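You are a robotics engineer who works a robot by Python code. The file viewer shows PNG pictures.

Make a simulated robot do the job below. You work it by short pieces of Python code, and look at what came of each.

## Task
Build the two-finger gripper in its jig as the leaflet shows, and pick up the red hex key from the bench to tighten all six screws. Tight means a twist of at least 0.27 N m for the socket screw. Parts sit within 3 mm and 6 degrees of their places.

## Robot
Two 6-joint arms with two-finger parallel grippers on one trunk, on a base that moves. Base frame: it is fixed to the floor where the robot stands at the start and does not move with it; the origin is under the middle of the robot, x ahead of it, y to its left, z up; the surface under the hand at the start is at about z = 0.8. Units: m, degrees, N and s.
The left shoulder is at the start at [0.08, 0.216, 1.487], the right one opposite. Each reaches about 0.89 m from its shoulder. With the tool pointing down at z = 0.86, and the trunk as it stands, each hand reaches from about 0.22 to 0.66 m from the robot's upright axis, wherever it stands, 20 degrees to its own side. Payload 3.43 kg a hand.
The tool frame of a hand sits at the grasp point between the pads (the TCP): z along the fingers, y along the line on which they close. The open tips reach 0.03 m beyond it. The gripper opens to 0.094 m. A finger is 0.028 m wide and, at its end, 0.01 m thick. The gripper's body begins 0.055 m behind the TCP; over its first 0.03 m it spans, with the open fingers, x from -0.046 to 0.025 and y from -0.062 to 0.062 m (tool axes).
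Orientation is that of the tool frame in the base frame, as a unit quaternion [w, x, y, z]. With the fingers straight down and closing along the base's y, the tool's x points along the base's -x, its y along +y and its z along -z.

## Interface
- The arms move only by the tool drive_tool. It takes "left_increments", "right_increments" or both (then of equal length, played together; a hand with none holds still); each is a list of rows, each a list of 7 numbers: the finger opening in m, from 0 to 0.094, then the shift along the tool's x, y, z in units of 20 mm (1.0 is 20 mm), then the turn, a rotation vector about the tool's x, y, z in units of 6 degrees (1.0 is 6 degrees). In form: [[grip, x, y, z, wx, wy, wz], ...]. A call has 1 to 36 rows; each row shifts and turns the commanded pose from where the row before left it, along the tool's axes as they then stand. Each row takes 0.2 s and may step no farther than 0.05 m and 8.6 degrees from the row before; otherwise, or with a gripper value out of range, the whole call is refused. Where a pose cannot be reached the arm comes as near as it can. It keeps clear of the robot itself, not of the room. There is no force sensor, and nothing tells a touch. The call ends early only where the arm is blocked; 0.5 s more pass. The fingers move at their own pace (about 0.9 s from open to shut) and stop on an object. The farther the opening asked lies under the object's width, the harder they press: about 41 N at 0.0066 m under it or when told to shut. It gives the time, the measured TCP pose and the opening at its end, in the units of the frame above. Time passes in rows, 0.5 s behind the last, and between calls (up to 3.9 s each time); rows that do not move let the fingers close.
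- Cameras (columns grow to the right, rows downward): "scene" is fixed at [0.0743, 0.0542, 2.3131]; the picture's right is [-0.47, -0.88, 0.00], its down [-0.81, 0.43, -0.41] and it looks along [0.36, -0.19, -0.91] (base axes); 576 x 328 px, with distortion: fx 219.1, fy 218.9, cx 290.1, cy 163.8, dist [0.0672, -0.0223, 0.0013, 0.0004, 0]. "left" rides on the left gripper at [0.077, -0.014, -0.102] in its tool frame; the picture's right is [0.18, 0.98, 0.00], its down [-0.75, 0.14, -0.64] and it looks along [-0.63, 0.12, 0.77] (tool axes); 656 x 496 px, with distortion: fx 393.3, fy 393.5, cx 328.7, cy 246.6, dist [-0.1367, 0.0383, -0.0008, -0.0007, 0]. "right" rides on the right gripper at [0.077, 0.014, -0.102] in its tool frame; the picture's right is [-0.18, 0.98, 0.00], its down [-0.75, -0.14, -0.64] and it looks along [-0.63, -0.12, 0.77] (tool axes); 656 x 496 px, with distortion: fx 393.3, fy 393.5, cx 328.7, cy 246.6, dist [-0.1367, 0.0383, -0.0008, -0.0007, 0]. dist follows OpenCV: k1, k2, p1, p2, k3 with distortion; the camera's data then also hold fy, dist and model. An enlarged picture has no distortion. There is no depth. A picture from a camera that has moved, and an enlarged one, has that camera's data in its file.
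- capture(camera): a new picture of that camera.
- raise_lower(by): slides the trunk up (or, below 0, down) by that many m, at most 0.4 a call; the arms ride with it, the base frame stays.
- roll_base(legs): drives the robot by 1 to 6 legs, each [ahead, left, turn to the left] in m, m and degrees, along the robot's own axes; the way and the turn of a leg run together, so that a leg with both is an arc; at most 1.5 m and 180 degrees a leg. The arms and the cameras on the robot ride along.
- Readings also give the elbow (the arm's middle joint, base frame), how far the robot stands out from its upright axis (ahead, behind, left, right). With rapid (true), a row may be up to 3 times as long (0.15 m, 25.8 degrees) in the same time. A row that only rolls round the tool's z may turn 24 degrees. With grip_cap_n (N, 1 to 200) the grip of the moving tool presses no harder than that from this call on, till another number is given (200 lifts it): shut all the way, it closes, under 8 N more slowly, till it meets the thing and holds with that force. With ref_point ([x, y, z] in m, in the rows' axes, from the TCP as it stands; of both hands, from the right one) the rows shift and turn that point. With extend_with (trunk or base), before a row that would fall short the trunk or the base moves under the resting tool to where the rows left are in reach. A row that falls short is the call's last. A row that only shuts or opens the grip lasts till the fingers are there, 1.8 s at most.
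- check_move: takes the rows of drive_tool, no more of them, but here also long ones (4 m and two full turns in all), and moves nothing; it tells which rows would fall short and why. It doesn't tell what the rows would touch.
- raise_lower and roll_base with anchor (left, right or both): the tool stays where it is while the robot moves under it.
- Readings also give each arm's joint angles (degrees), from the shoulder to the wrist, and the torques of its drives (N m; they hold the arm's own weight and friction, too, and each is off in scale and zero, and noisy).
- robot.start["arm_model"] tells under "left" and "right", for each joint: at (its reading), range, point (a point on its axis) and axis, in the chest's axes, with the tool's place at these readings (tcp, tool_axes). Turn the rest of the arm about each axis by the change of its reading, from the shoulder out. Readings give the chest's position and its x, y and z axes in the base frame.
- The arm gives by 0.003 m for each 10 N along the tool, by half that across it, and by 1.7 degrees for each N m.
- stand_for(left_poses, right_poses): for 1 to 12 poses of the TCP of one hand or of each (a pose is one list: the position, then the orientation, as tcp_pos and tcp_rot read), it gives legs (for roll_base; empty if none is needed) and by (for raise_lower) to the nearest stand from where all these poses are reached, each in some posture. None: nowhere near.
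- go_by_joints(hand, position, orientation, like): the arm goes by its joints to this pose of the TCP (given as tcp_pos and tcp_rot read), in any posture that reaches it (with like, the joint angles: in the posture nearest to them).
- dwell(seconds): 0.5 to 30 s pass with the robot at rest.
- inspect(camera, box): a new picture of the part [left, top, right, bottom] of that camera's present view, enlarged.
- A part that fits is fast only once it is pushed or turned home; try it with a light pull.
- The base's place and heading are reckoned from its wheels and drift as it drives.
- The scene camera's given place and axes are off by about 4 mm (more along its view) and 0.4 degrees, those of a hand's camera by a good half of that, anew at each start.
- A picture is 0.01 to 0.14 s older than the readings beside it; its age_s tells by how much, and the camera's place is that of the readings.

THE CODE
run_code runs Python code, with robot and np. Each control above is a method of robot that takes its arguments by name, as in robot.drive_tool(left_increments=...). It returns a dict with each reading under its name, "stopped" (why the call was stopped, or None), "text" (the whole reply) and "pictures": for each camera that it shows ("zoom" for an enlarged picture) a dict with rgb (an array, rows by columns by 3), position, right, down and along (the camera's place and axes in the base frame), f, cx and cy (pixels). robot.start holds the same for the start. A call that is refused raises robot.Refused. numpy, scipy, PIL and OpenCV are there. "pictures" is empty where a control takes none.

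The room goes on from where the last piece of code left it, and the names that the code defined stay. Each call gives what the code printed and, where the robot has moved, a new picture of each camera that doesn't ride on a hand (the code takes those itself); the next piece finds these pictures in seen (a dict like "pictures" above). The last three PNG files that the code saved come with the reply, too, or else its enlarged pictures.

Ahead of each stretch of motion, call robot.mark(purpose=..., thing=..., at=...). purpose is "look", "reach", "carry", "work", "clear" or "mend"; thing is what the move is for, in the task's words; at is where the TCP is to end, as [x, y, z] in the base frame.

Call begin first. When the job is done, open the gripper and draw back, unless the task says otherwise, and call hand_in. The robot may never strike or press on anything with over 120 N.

Request:
begin()

```text
The code runs in /workdir/runs/start0.
t: 0.0
left_tcp_pos: [0.4326, 0.3607, 1.0195]
left_tcp_rot: [0.0, 0.0, 1.0, 0.0]
left_gripper_width: 0.0939
left_joint angles: [22.3, 6.3, 0.0, 107.7, 0.0, -114.0, -22.3]
left_joint torques: [0.18, 10.99, 0.26, 6.65, 0.01, -0.07, -0.01]
left_elbow: [0.1489, 0.2454, 1.1306]
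right_tcp_pos: [0.5676, -0.0259, 1.0206]
right_tcp_rot: [0.0, 0.001, 1.0, 0.0]
right_gripper_width: 0.094
right_joint angles: [-21.2, 28.6, 0.0, 75.2, 0.0, -103.8, 21.2]
right_joint torques: [-1.01, 19.76, -1.08, 4.74, 0.09, -0.1, -0.03]
right_elbow: [0.274, -0.1406, 1.1864]
trunk travel left (down, up): [-0.818, 0.022]
robot x, y, heading: [-0.0001, 0.001, 0.1]
stands out: [0.617, 0.332, 0.423, 0.306]
chest position: [0.0006, 0.0005, 1.4859]
chest axes: [[1.0, 0.0, -0.0002], [0.0, 1.0, -0.0001], [0.0002, 0.0001, 1.0]]
at 0 s; pictures: scene
```

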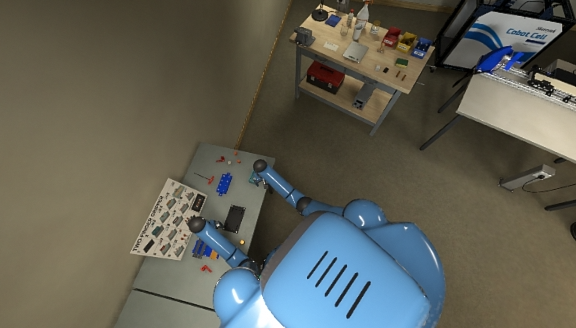

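```python
from PIL import Image
import json
print({k:(v if k not in('pictures',) else None) for k,v in robot.start.items()})
def save(p,name,scale=1):
    im=Image.fromarray(p['rgb'].astype(np.uint8))
    if scale!=1: im=im.resize((int(im.width*scale),int(im.height*scale)),Image.LANCZOS)
    im.save(name)
r=robot.inspect(camera='scene',box=[120,130,290,300])
print(r['text'])
save(r['pictures']['zoom'],'z0.png')
L=robot.capture(camera='left');R=robot.capture(camera='right')
print(L['text'])
save(L['pictures']['left'],'l.png');save(R['pictures']['right'],'r.png')
print({k:v for k,v in L['pictures']['left'].items() if k!='rgb'})
```

```text
{'stopped': None, 'text': 't: 0.0\nleft_tcp_pos: [0.4326, 0.3607, 1.0195]\nleft_tcp_rot: [0.0, 0.0, 1.0, 0.0]\nleft_gripper_width: 0.0939\nleft_joint angles: [22.3, 6.3, 0.0, 107.7, 0.0, -114.0, -22.3]\nleft_joint torques: [0.18, 10.99, 0.26, 6.65, 0.01, -0.07, -0.01]\nleft_elbow: [0.1489, 0.2454, 1.1306]\nright_tcp_pos: [0.5676, -0.0259, 1.0206]\nright_tcp_rot: [0.0, 0.001, 1.0, 0.0]\nright_gripper_width: 0.094\nright_joint angles: [-21.2, 28.6, 0.0, 75.2, 0.0, -103.8, 21.2]\nright_joint torques: [-1.01, 19.76, -1.08, 4.74, 0.09, -0.1, -0.03]\nright_elbow: [0.274, -0.1406, 1.1864]\ntrunk travel left (down, up): [-0.818, 0.022]\nrobot x, y, heading: [-0.0001, 0.001, 0.1]\nstands out: [0.617, 0.332, 0.423, 0.306]\nchest position: [0.0006, 0.0005, 1.4859]\nchest axes: [[1.0, 0.0, -0.0002], [0.0, 1.0, -0.0001], [0.0002, 0.0001, 1.0]]', 't': 0.0, 'left_tcp_pos': [0.4326, 0.3607, 1.0195], 'left_tcp_rot': [0.0, 0.0, 1.0, 0.0], 'left_gripper_width': 0.0939, 'left_joint angles': [22.3, 6.3, 0.0, 107.7, 0.0, -114.0, -22.3], 'left_joint torques': [0.18, 10.99, 0.26, 6.65, 0.01, -0.07, -0.01], 'left_elbow': [0.1489, 0.2454, 1.1306], 'right_tcp_pos':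 [0.5676, -0.0259, 1.0206], 'right_tcp_rot': [0.0, 0.001, 1.0, 0.0], 'right_gripper_width': 0.094, 'right_joint angles': [-21.2, 28.6, 0.0, 75.2, 0.0, -103.8, 21.2], 'right_joint torques': [-1.01, 19.76, -1.08, 4.74, 0.09, -0.1, -0.03], 'right_elbow': [0.274, -0.1406, 1.1864], 'trunk travel left (down, up)': [-0.818, 0.022], 'robot x, y, heading': [-0.0001, 0.001, 0.1], 'stands out': [0.617, 0.332, 0.423, 0.306], 'chest position': [0.0006, 0.0005, 1.4859], 'chest axes': [[1.0, 0.0, -0.0002], [0.0, 1.0, -0.0001], [0.0002, 0.0001, 1.0]], 'pictures': None, 'arm_model': {'left': {'at': [22.34, 6.27, 0.0, 107.74, 0.0, -114.0, -22.33], 'range': [[-107.0, 107.0], [-66.0, 124.0], [0.0, 0.0], [2.0, 147.0], [-164.0, 164.0], [-115.0, 115.0], [-172.0, 172.0]], 'point': [[0.0796, 0.2155, 0.1021], [0.0797, 0.2155, 0.0002], [0.0907, 0.22, -0.1078], [0.1504, 0.2446, -0.356], [0.2502, 0.2856, -0.3484], [0.4326, 0.3606, -0.2605], [0.4326, 0.3606, -0.3305]], 'axis': [[-0.0002, -0.0001, 1.0], [0.3802, -0.9249, 0.0], [0.0, 0.0, 0.0], [0.3802, -0.9249, 0.0], [-0.8448, -0.3472, -0.4071], [0.3801, -0.9249, 0.0001], [-0.0004, 0.0, 1.0]], 'slides': [False, False, False, False, False, False, False], 'tcp': [0.4327, 0.3606, -0.4655], 'tool_axes': [[-1.0, -0.0002, -0.0004], [-0.0002, 1.0, 0.0], [0.0004, 0.0, -1.0]]}, 'right': {'at': [-21.22, 28.56, 0.0, 75.24, 0.0, -103.8, 21.22], 'range': [[-107.0, 107.0], [-66.0, 124.0], [0.0, 0.0], [2.0, 147.0], [-164.0, 164.0], [-115.0, 115.0], [-172.0, 172.0]], 'point': [[0.0796, -0.2157, 0.1021], [0.0797, -0.2157, 0.0002], [0.1281, -0.1969, -0.0953], [0.2716, -0.1412, -0.3004], [0.3718, -0.1023, -0.3121], [0.5673, -0.0264, -0.2605], [0.5673, -0.0264, -0.3305]], 'axis': [[0.0002, 0.0001, -1.0], [0.3619, -0.9322, 0.0], [0.0, 0.0, 0.0], [0.3619, -0.9322, 0.0], [0.9052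, 0.3515, 0.2388], [0.3619, -0.9322, 0.0001], [0.0003, 0.0001, -1.0]], 'slides': [False, False, False, False, False, False, False], 'tcp': [0.5673, -0.0264, -0.4655], 'tool_axes': [[-1.0, 0.0, -0.0003], [0.0, 1.0, 0.0001], [0.0003, 0.0001, -1.0]]}}}
1.96 times; it has an f, cx and cy of its own
taken
{'position': array([0.3575, 0.3463, 1.1218]), 'right': array([-1.838e-01,  9.830e-01,  2.000e-04]), 'down': array([0.7537, 0.1408, 0.6418]), 'along': array([ 0.6309,  0.1182, -0.7668]), 'f': 393.3, 'cx': 328.7, 'cy': 246.6, 'fy': 393.5, 'dist': array([-0.1367,  0.0383, -0.0008, -0.0007,  0.    ]), 'model': 'radial', 'age_s': 0.034}
at 0 s; pictures: z0.png, l.png, r.png
```

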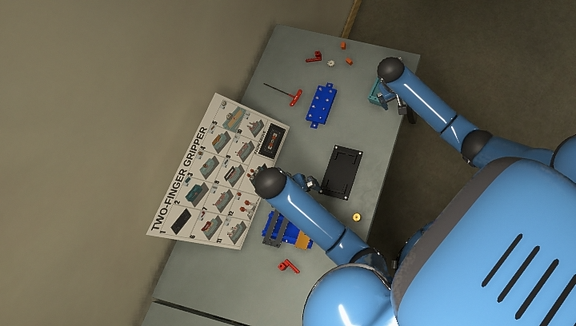

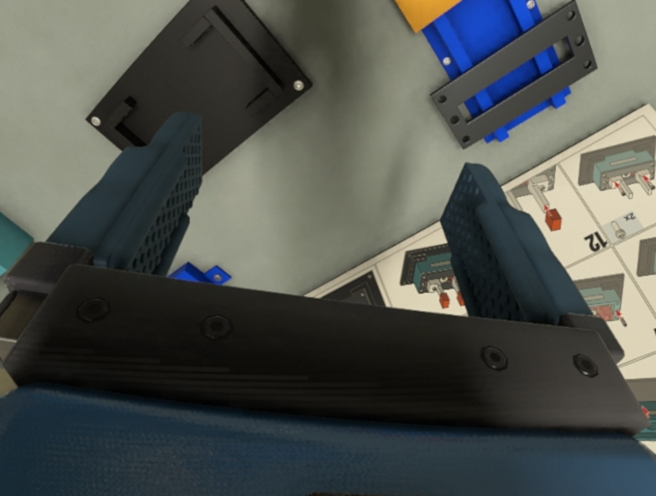

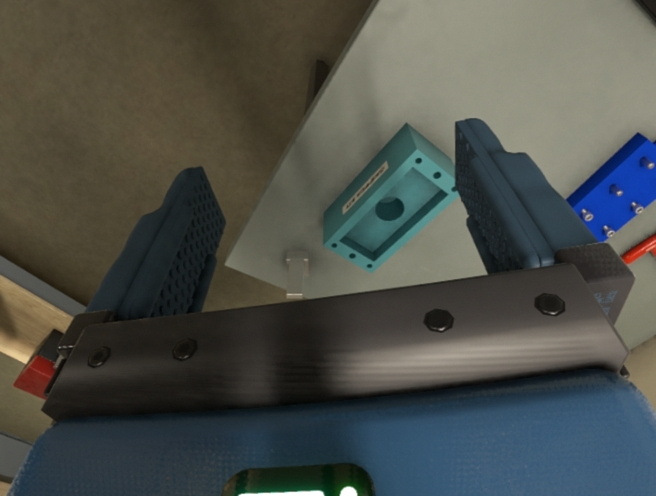

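```python
r=robot.inspect(camera='scene',box=[128,175,212,265])
print(r['text'], r['pictures']['zoom']['rgb'].shape)
save(r['pictures']['zoom'],'z0.png',2)
r=robot.inspect(camera='scene',box=[160,175,215,225])
print(r['text'], r['pictures']['zoom']['rgb'].shape)
save(r['pictures']['zoom'],'z1.png',2)
r=robot.inspect(camera='scene',box=[135,210,190,265])
print(r['text'], r['pictures']['zoom']['rgb'].shape)
save(r['pictures']['zoom'],'z2.png',2)
```

```text
3.69 times; it has an f, cx and cy of its own (326, 576, 3)
6.59 times; it has an f, cx and cy of its own (326, 576, 3)
6.05 times; it has an f, cx and cy of its own (326, 576, 3)
at 0 s; pictures: z0.png, z1.png, z2.png
```

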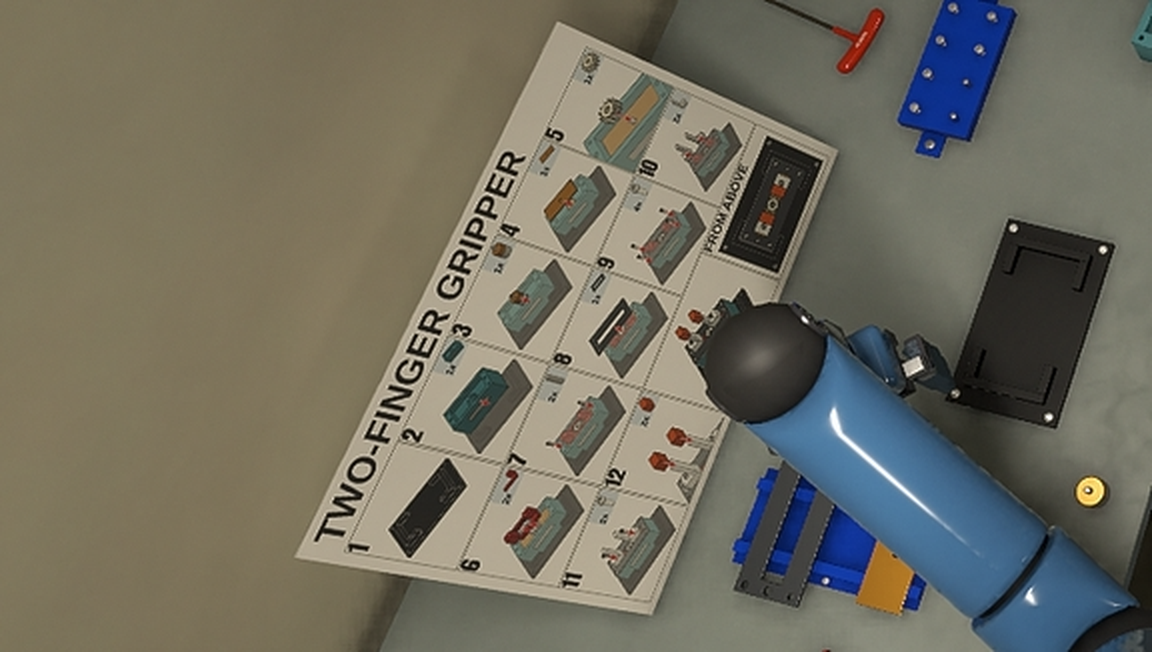

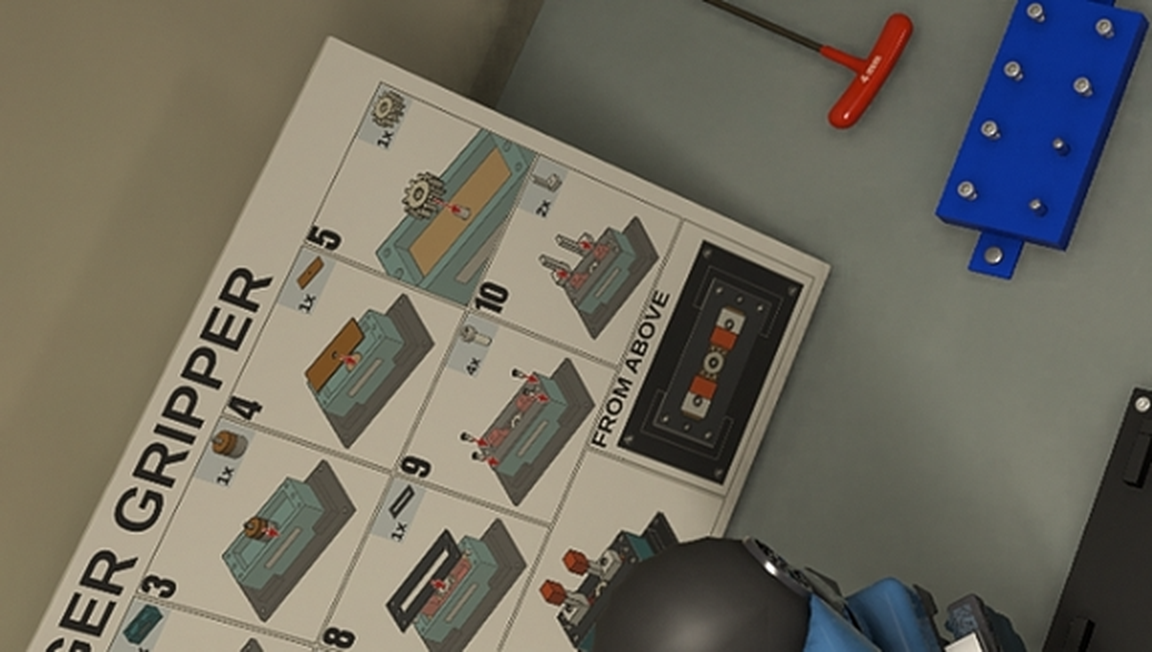

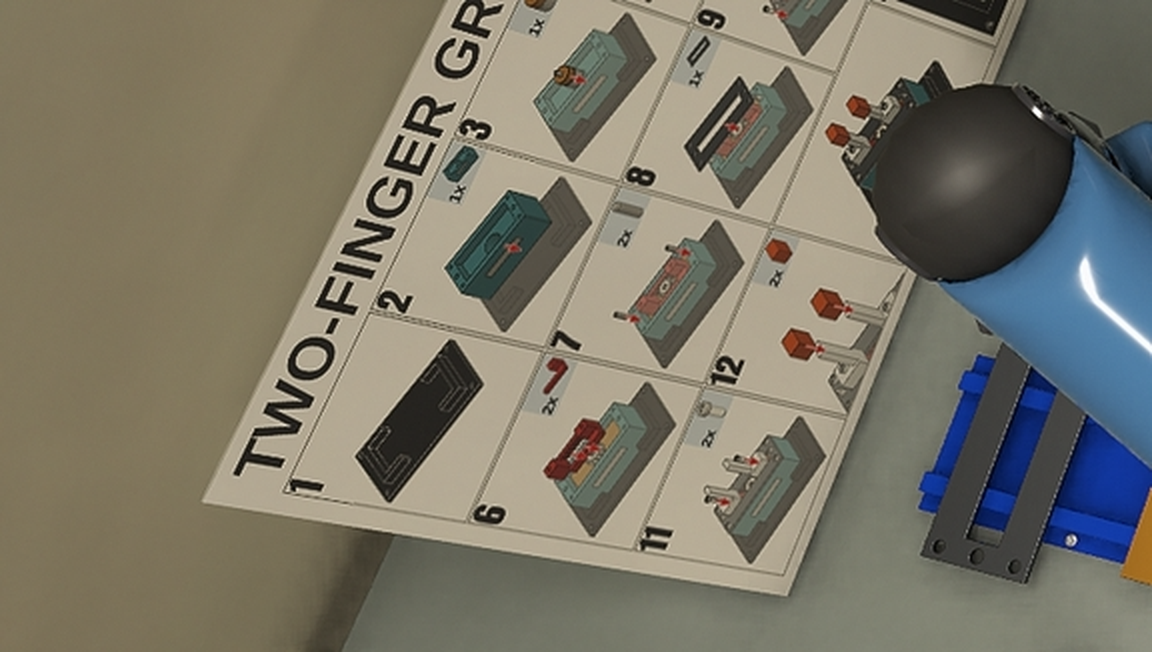

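```python
import cv2
from scipy.spatial.transform import Rotation as Rot
np.set_printoptions(precision=4,suppress=True,linewidth=160)
def proj(p,X):
    X=np.atleast_2d(np.asarray(X,float))-p['position']
    x=X@p['right'];y=X@p['down'];z=X@p['along']
    a=x/z;b=y/z
    if p.get('dist') is not None:
        k1,k2,p1,p2,k3=p['dist'];r2=a*a+b*b;k=1+k1*r2+k2*r2*r2+k3*r2**3
        a,b=a*k+2*p1*a*b+p2*(r2+2*a*a), b*k+p1*(r2+2*b*b)+2*p2*a*b
    return np.stack([p['cx']+p['f']*a,p['cy']+p.get('fy',p['f'])*b],1)
def ray(p,uv):
    u,v=uv
    a=(u-p['cx'])/p['f'];b=(v-p['cy'])/p.get('fy',p['f'])
    if p.get('dist') is not None:
        k1,k2,p1,p2,k3=p['dist'];a0,b0=a,b
        for _ in range(30):
            r2=a*a+b*b;k=1+k1*r2+k2*r2*r2+k3*r2**3
            a,b=(a0-(2*p1*a*b+p2*(r2+2*a*a)))/k,(b0-(p1*(r2+2*b*b)+2*p2*a*b))/k
    d=a*p['right']+b*p['down']+p['along']
    return d/np.linalg.norm(d)
def atz(p,uv,z):
    d=ray(p,uv);return p['position']+d*(z-p['position'][2])/d[2]
def tri(obs):
    A=np.zeros((3,3));b=np.zeros(3)
    for p,uv in obs:
        d=ray(p,uv);M=np.eye(3)-np.outer(d,d);A+=M;b+=M@p['position']
    X=np.linalg.solve(A,b)
    return X,[np.round(proj(p,X)[0]-uv,1) for p,uv in obs]
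def zoom(cam,box):
    return robot.inspect(camera=cam,box=[int(b) for b in box])['pictures']['zoom']
S={}
S['a']=zoom('scene',[205,140,261,172]);save(S['a'],'z0.png',2)
S['b']=zoom('scene',[190,165,246,197]);save(S['b'],'z1.png',2)
S['c']=zoom('scene',[185,235,241,275]);save(S['c'],'z2.png',2)
print({k:v for k,v in S['a'].items() if k!='rgb'})
```

```text
{'position': array([0.0743, 0.0542, 2.3131]), 'right': array([-0.4716, -0.8818,  0.    ]), 'down': array([-0.8059,  0.431 , -0.406 ]), 'along': array([ 0.358 , -0.1914, -0.9139]), 'f': 2237.6, 'cx': 866.9, 'cy': 242.9, 'age_s': 0.028}
at 0 s; pictures: z0.png, z1.png, z2.png
```

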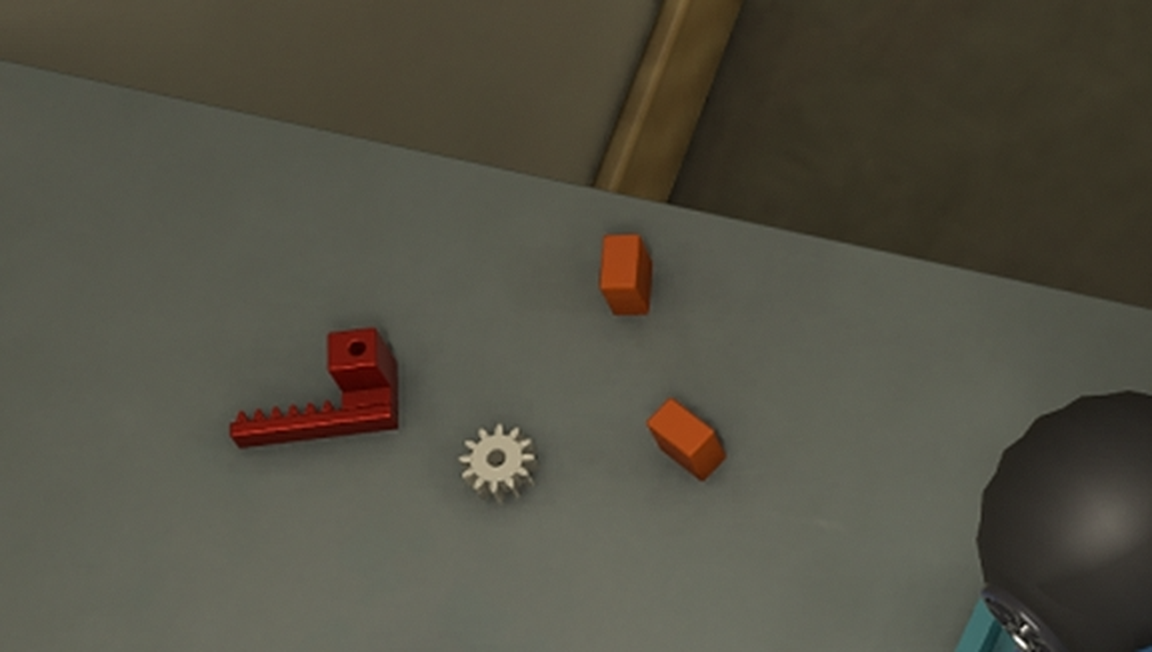

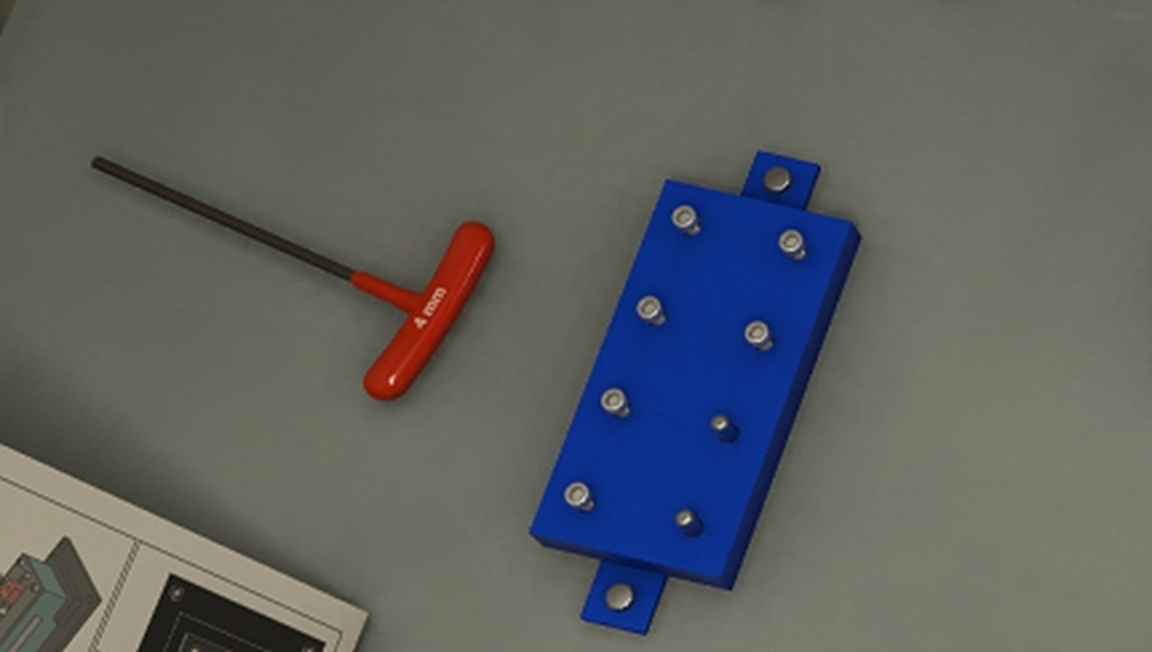

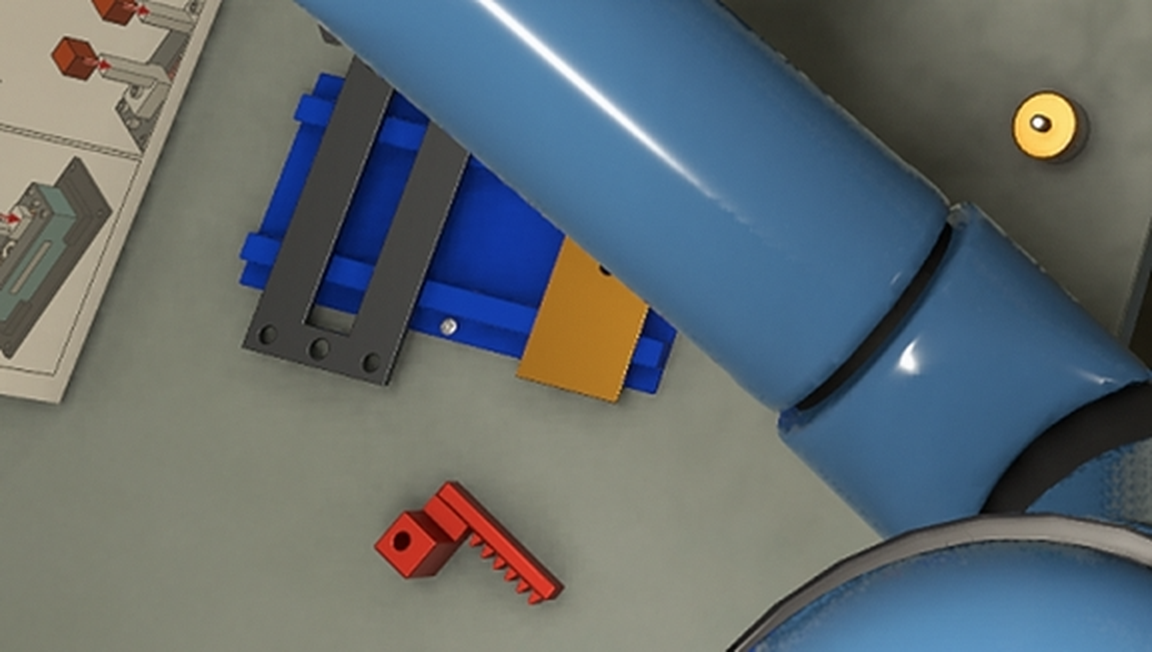

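```python
sc=robot.capture(camera='scene')['pictures']['scene']
z=zoom('scene',[128,175,212,265])
# leaflet corners in 2x picture
cor=np.array([[296,557],[558,22],[838,152],[654,613]])/2.0  # TL,TR,BR,BL
rays=[ray(z,c) for c in cor]
print([atz(z,c,0.8) for c in cor[2:]])
# plane-less homography: leaflet coords -> normalized cam coords
def normc(p,uv): return [(uv[0]-p['cx'])/p['f'],(uv[1]-p['cy'])/p['f']]
Wl,Hl=1500,1000
Hm=cv2.getPerspectiveTransform(np.float32([[0,0],[Wl,0],[Wl,Hl],[0,Hl]]),np.float32([normc(z,c) for c in cor]))
def panel(x0,y0,x1,y1,s=2.5,n=1):
    pts=cv2.perspectiveTransform(np.float32([[[x0,y0],[x1,y0],[x1,y1],[x0,y1]]]),Hm)[0]
    P=[sc['position']+a*sc['right']+b*sc['down']+sc['along'] for a,b in pts]
    uv=proj(sc,P)
    box=[np.floor(uv[:,0].min()),np.floor(uv[:,1].min()),np.ceil(uv[:,0].max()),np.ceil(uv[:,1].max())]
    acc=0
    for i in range(n):
        q=zoom('scene',box)
        K=np.array([[q['f'],0,q['cx']],[0,q['f'],q['cy']],[0,0,1]])
        M=K@Hm@np.array([[1/s,0,x0],[0,1/s,y0],[0,0,1]])
        acc=acc+cv2.warpPerspective(q['rgb'],M,(int((x1-x0)*s),int((y1-y0)*s)),flags=cv2.WARP_INVERSE_MAP|cv2.INTER_CUBIC).astype(float)
    return (acc/n).astype(np.uint8)
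Image.fromarray(panel(0,0,1500,1000,1)).save('z0.png')
```

```text
[array([0.7254, 0.3635, 0.8   ]), array([0.4112, 0.641 , 0.8   ])]
at 0 s; pictures: z0.png
```

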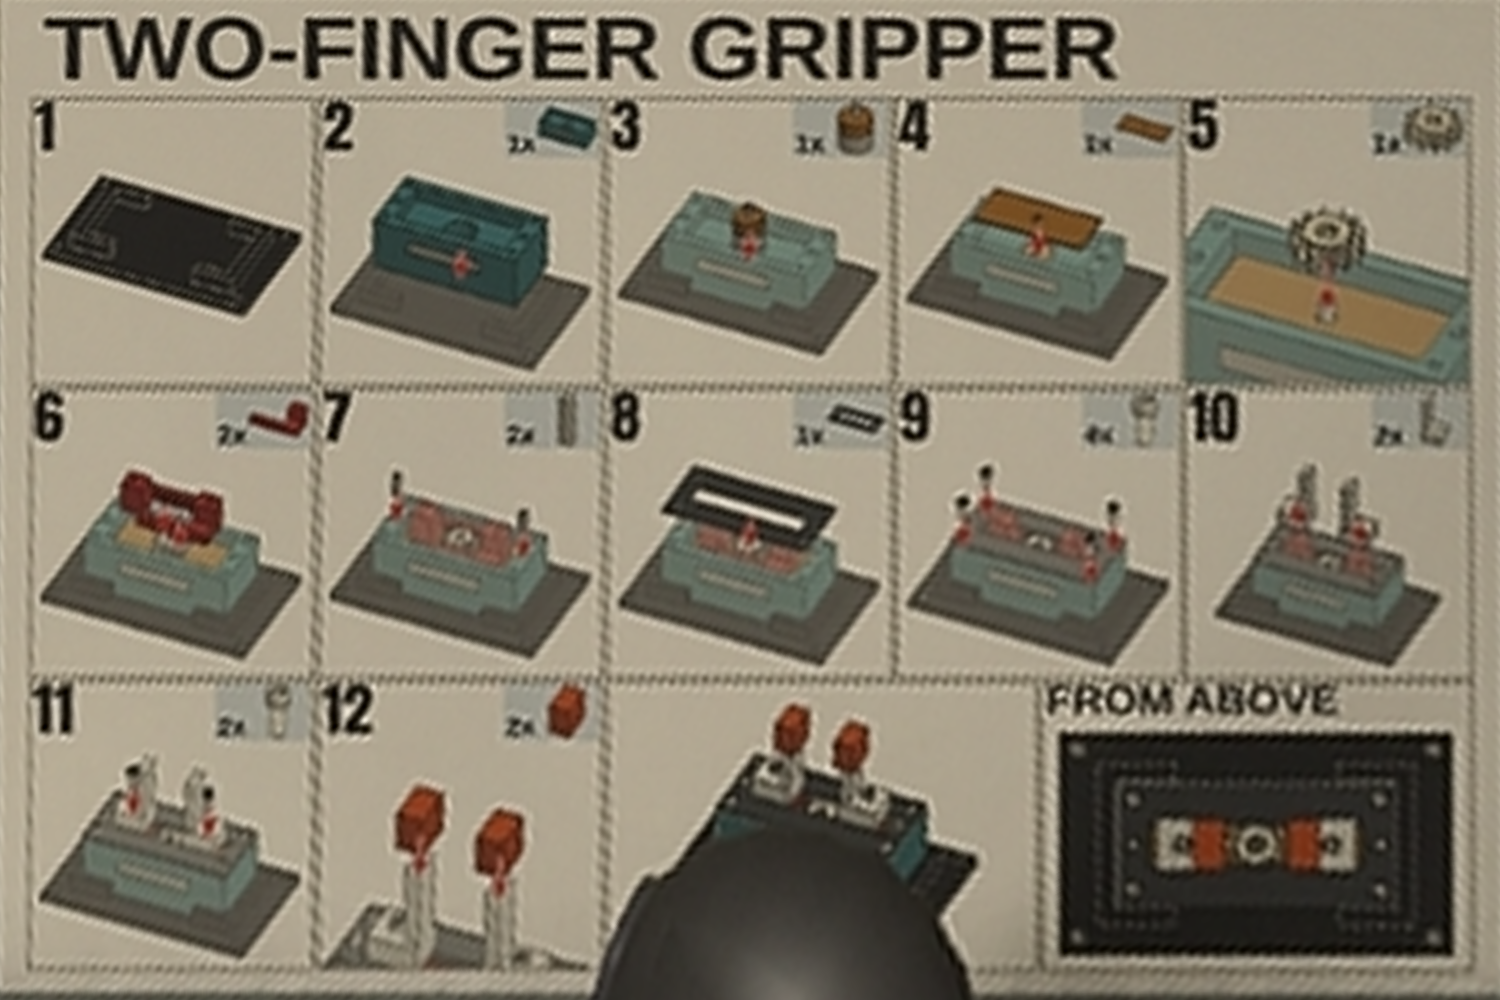

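```python
xs=[30,315,605,895,1185,1475];ys=[95,385,678,970]
def pn(i,s=2.6):
    r,c=divmod(i-1,5);return panel(xs[c],ys[r],xs[c]+290,ys[r]+292,s,n=3)
Image.fromarray(np.vstack([np.hstack([pn(2),pn(3)]),np.hstack([pn(4),pn(5)])])).save('z0.png')
Image.fromarray(np.vstack([np.hstack([pn(6),pn(7)]),np.hstack([pn(8),pn(9)])])).save('z1.png')
Image.fromarray(np.vstack([np.hstack([pn(10),pn(11)]),np.hstack([pn(12),panel(1110,678,1400,970,2.6,n=3)])])).save('z2.png')
```

```text
at 0 s; pictures: z0.png, z1.png, z2.png
```

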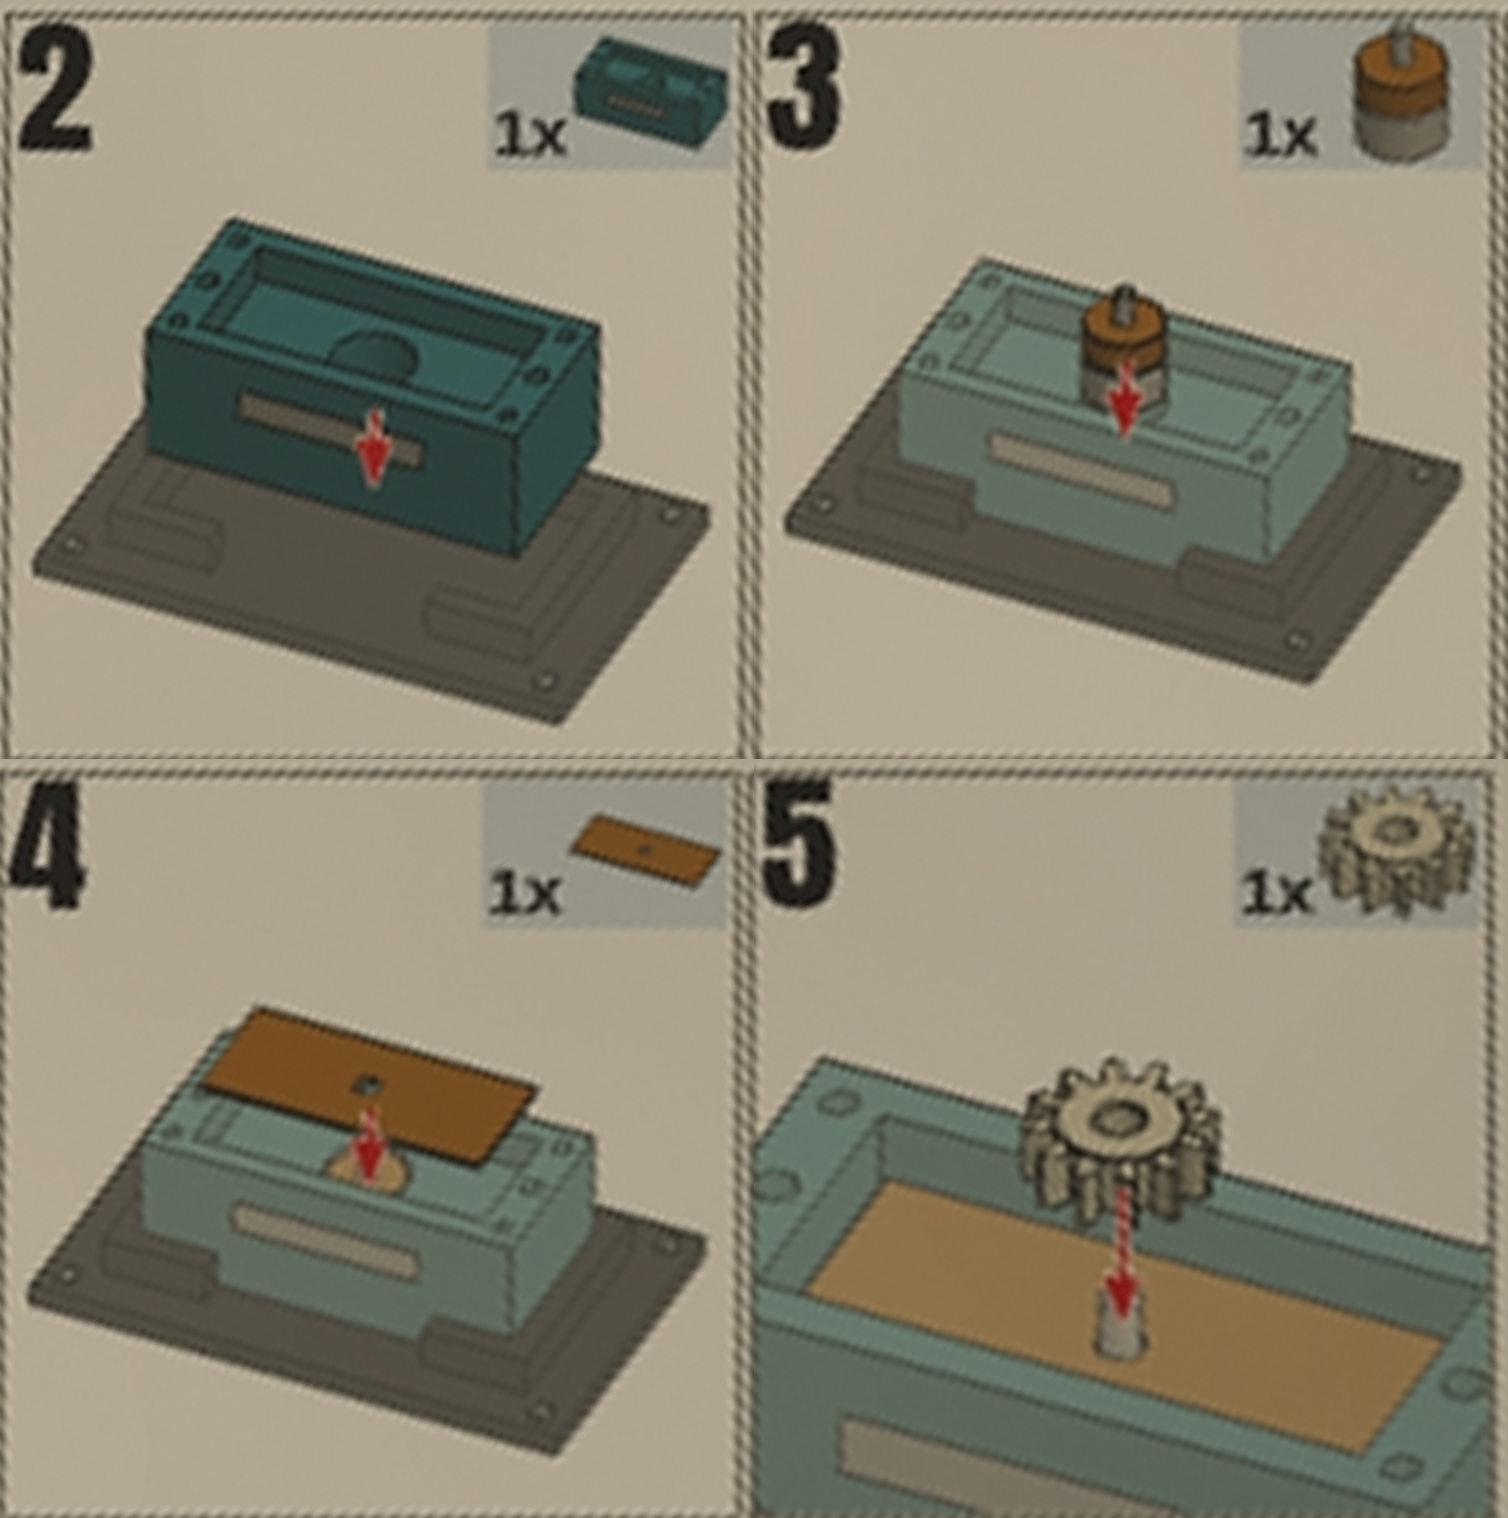

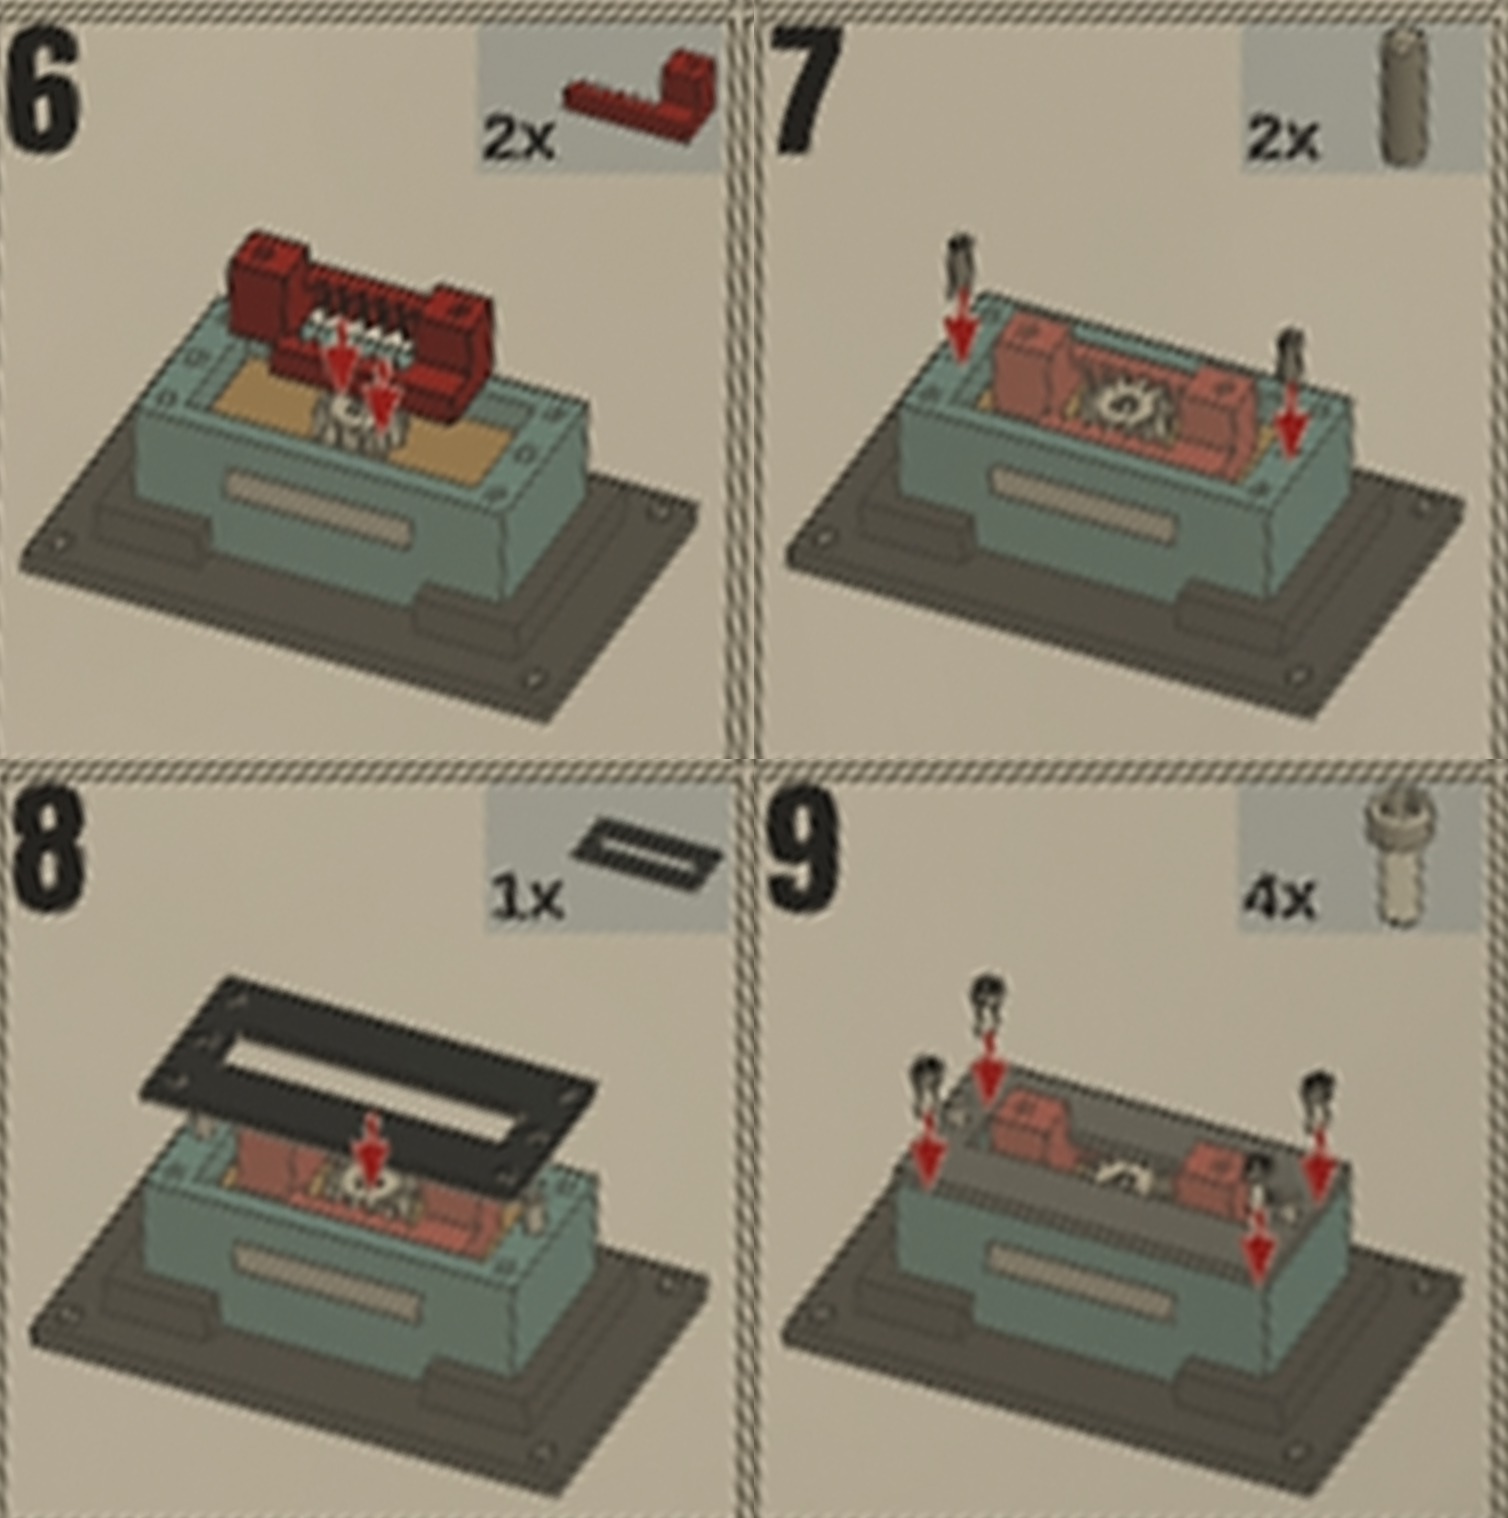

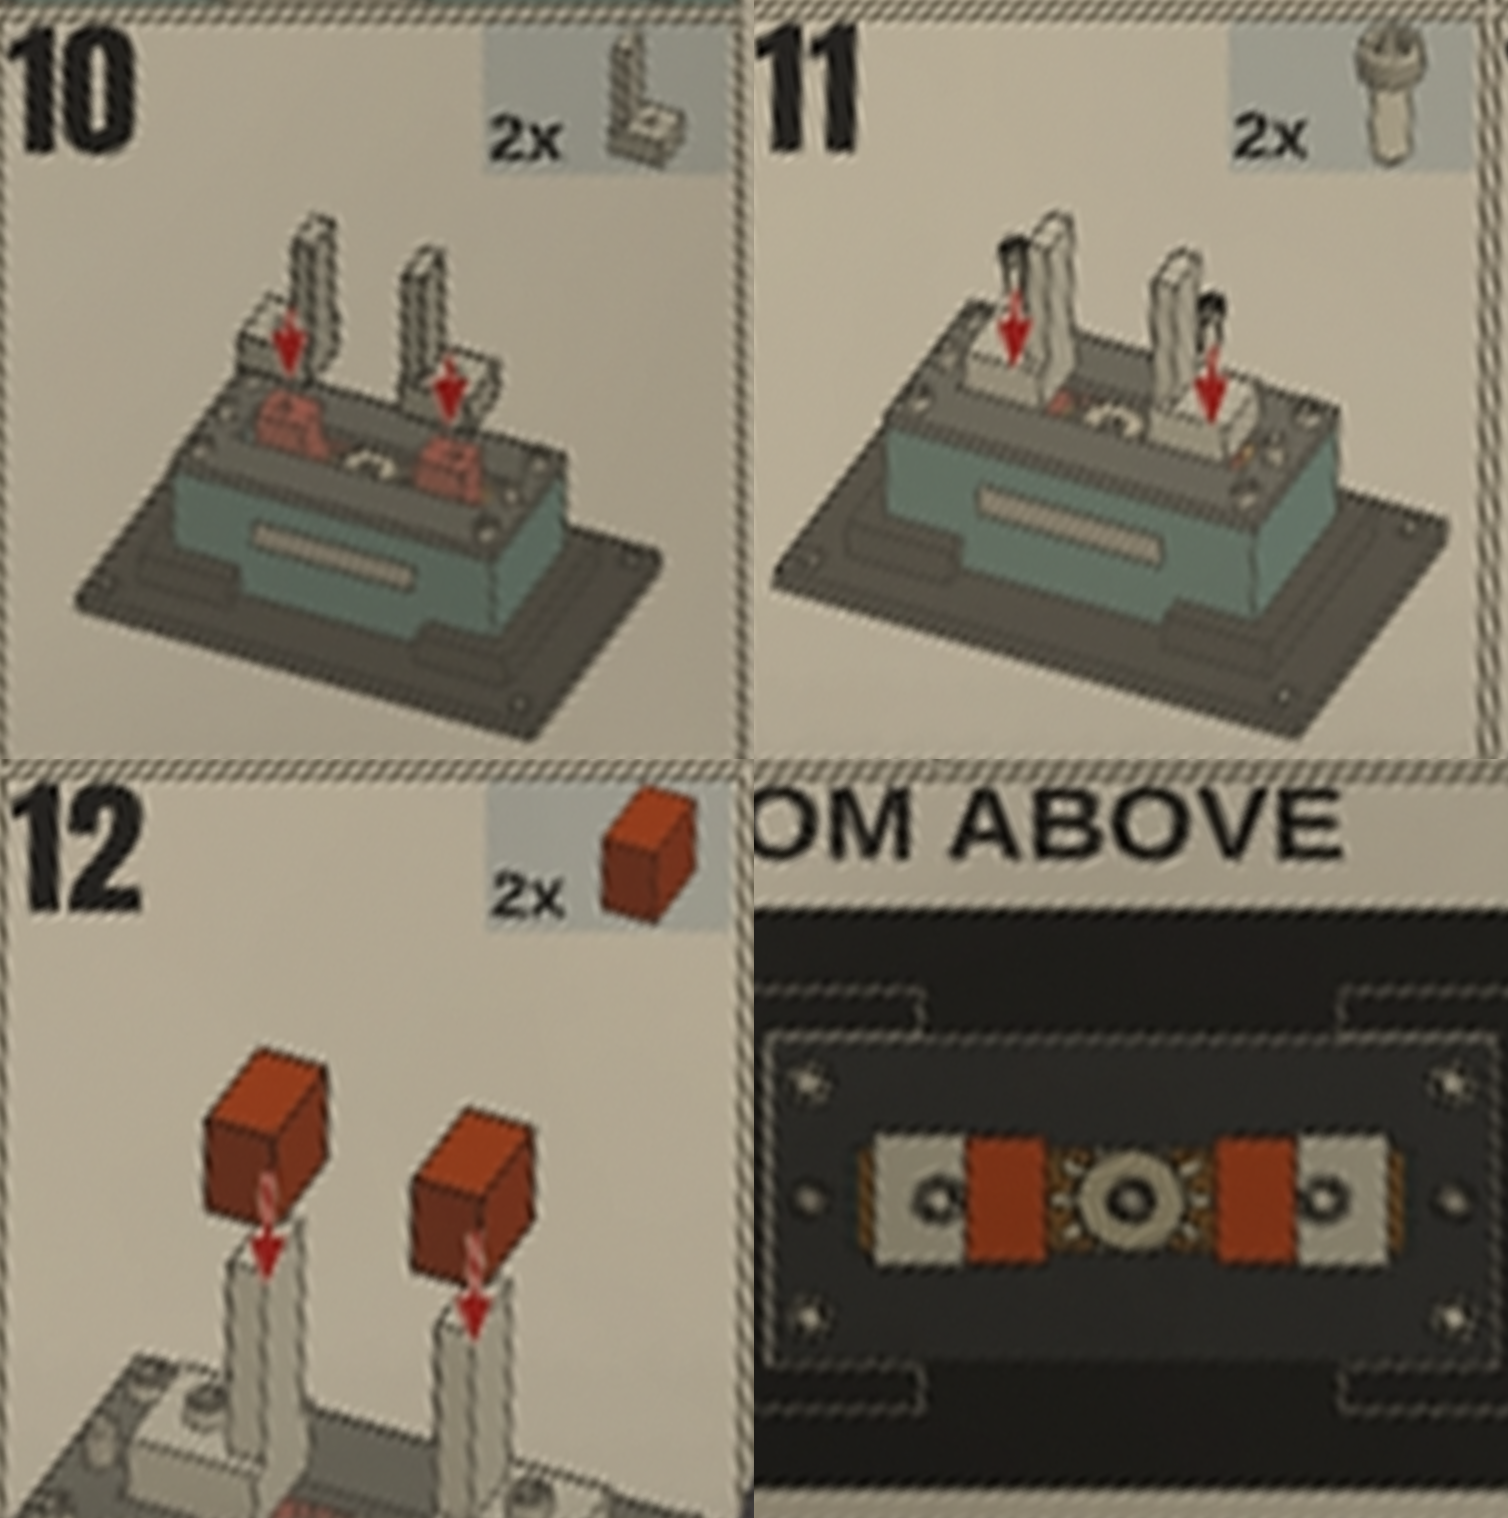

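```python
def ortho(p,c,ang,w,h,res,z):
    # image up = direction ang (deg) in base frame ; c centre xy
    a=np.radians(ang);up=np.array([np.cos(a),np.sin(a),0]);rt=np.array([np.sin(a),-np.cos(a),0])
    W=int(round(w/res));H=int(round(h/res))
    U,V=np.meshgrid((np.arange(W)-W/2)*res,(H/2-np.arange(H))*res)
    X=np.array([c[0],c[1],z])+U[...,None]*rt+V[...,None]*up
    uv=proj(p,X.reshape(-1,3)).reshape(H,W,2).astype(np.float32)
    im=cv2.remap(p['rgb'].astype(np.uint8),uv[...,0],uv[...,1],cv2.INTER_CUBIC)
    hh,ww=p['rgb'].shape[:2]
    m=(uv[...,0]>=0)&(uv[...,0]<=ww-1)&(uv[...,1]>=0)&(uv[...,1]<=hh-1)
    return im,m
def scene_mosaic(c,ang,w,h,res,z):
    acc=None
    for x in range(150,290,40):
        for y in range(130,300,22):
            q=zoom('scene',[x,y,x+48,y+27])
            im,m=ortho(q,c,ang,w,h,res,z)
            if acc is None: acc=np.zeros(im.shape);cnt=np.zeros(m.shape)
            acc+=im*m[...,None];cnt+=m
    return (acc/np.maximum(cnt,1)[...,None]).astype(np.uint8)
im=scene_mosaic([0.52,0.22],48.5,1.1,0.7,0.0007,0.8)
Image.fromarray(im).save('z0.png')
```

```text
at 0 s; pictures: z0.png
```

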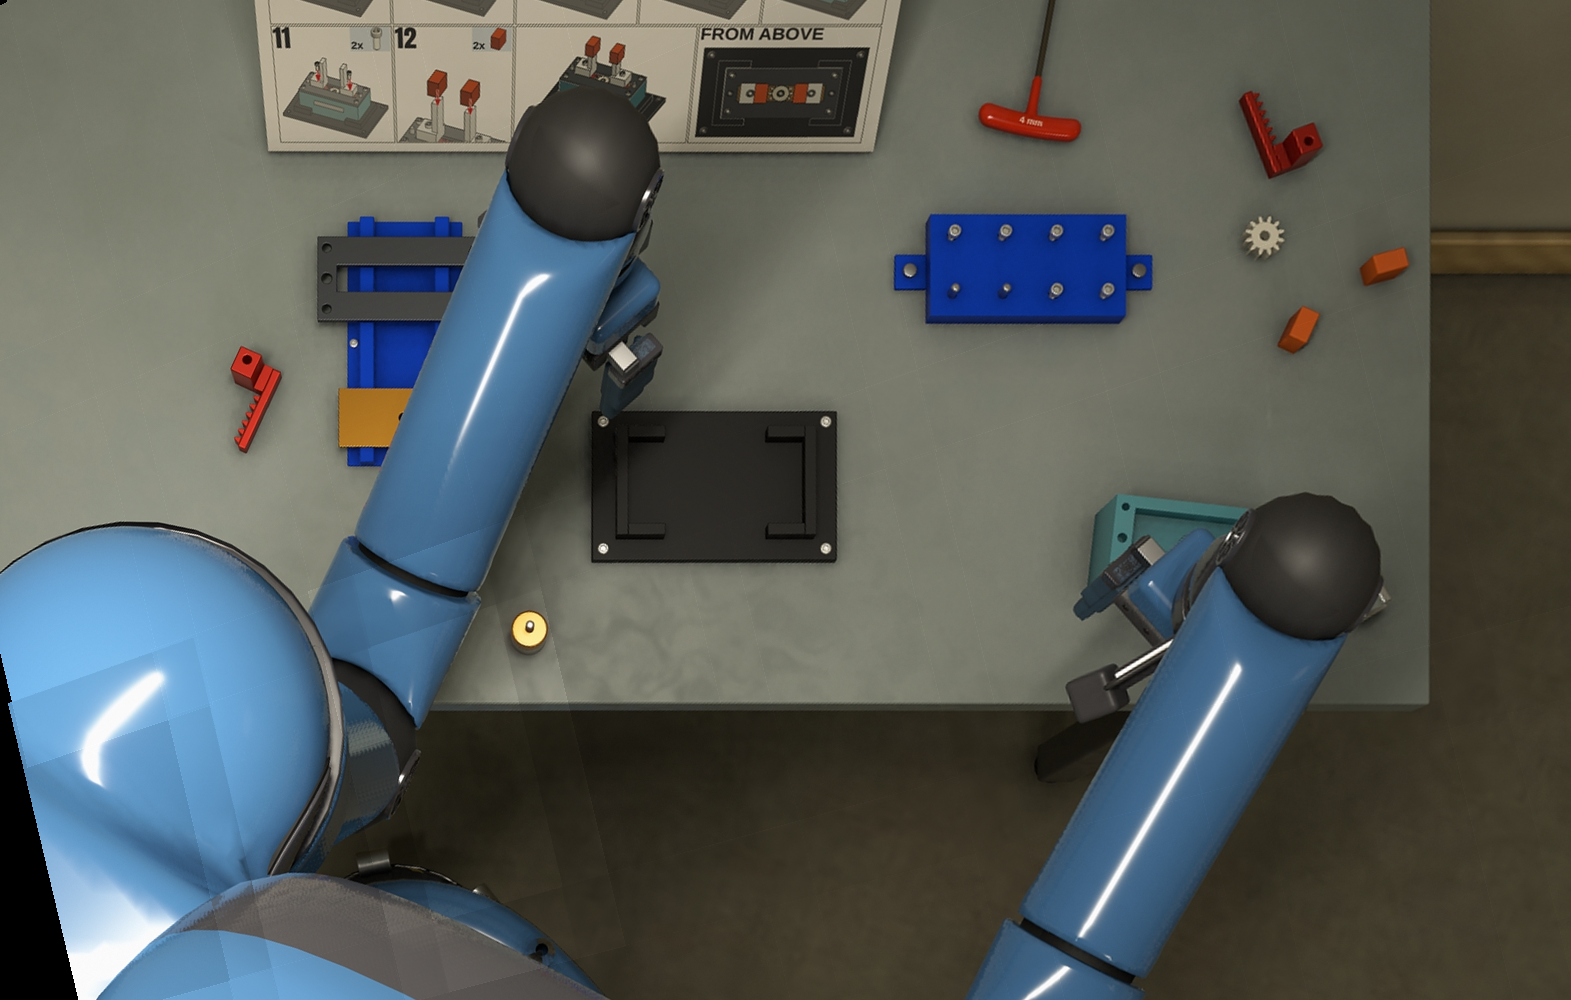

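```python
P0={}
P0['L']=robot.capture(camera='left')['pictures']['left'];P0['R']=robot.capture(camera='right')['pictures']['right']
P0['Ljig']=zoom('left',[70,0,330,190]);P0['Lcov']=zoom('left',[390,0,610,160])
P0['Rh']=zoom('right',[260,110,490,310]);P0['Rs']=zoom('right',[556,120,656,280])
for k,n in (('Ljig','z0'),('Lcov','z1'),('Rh','z2')):
    save(P0[k],n+'.png',2);print(k,P0[k]['rgb'].shape,P0[k]['f'])
```

```text
Ljig (502, 656, 3) 897.3
Lcov (502, 656, 3) 1020.2
Rh (502, 656, 3) 952.3
at 0 s; pictures: z0.png, z1.png, z2.png
```

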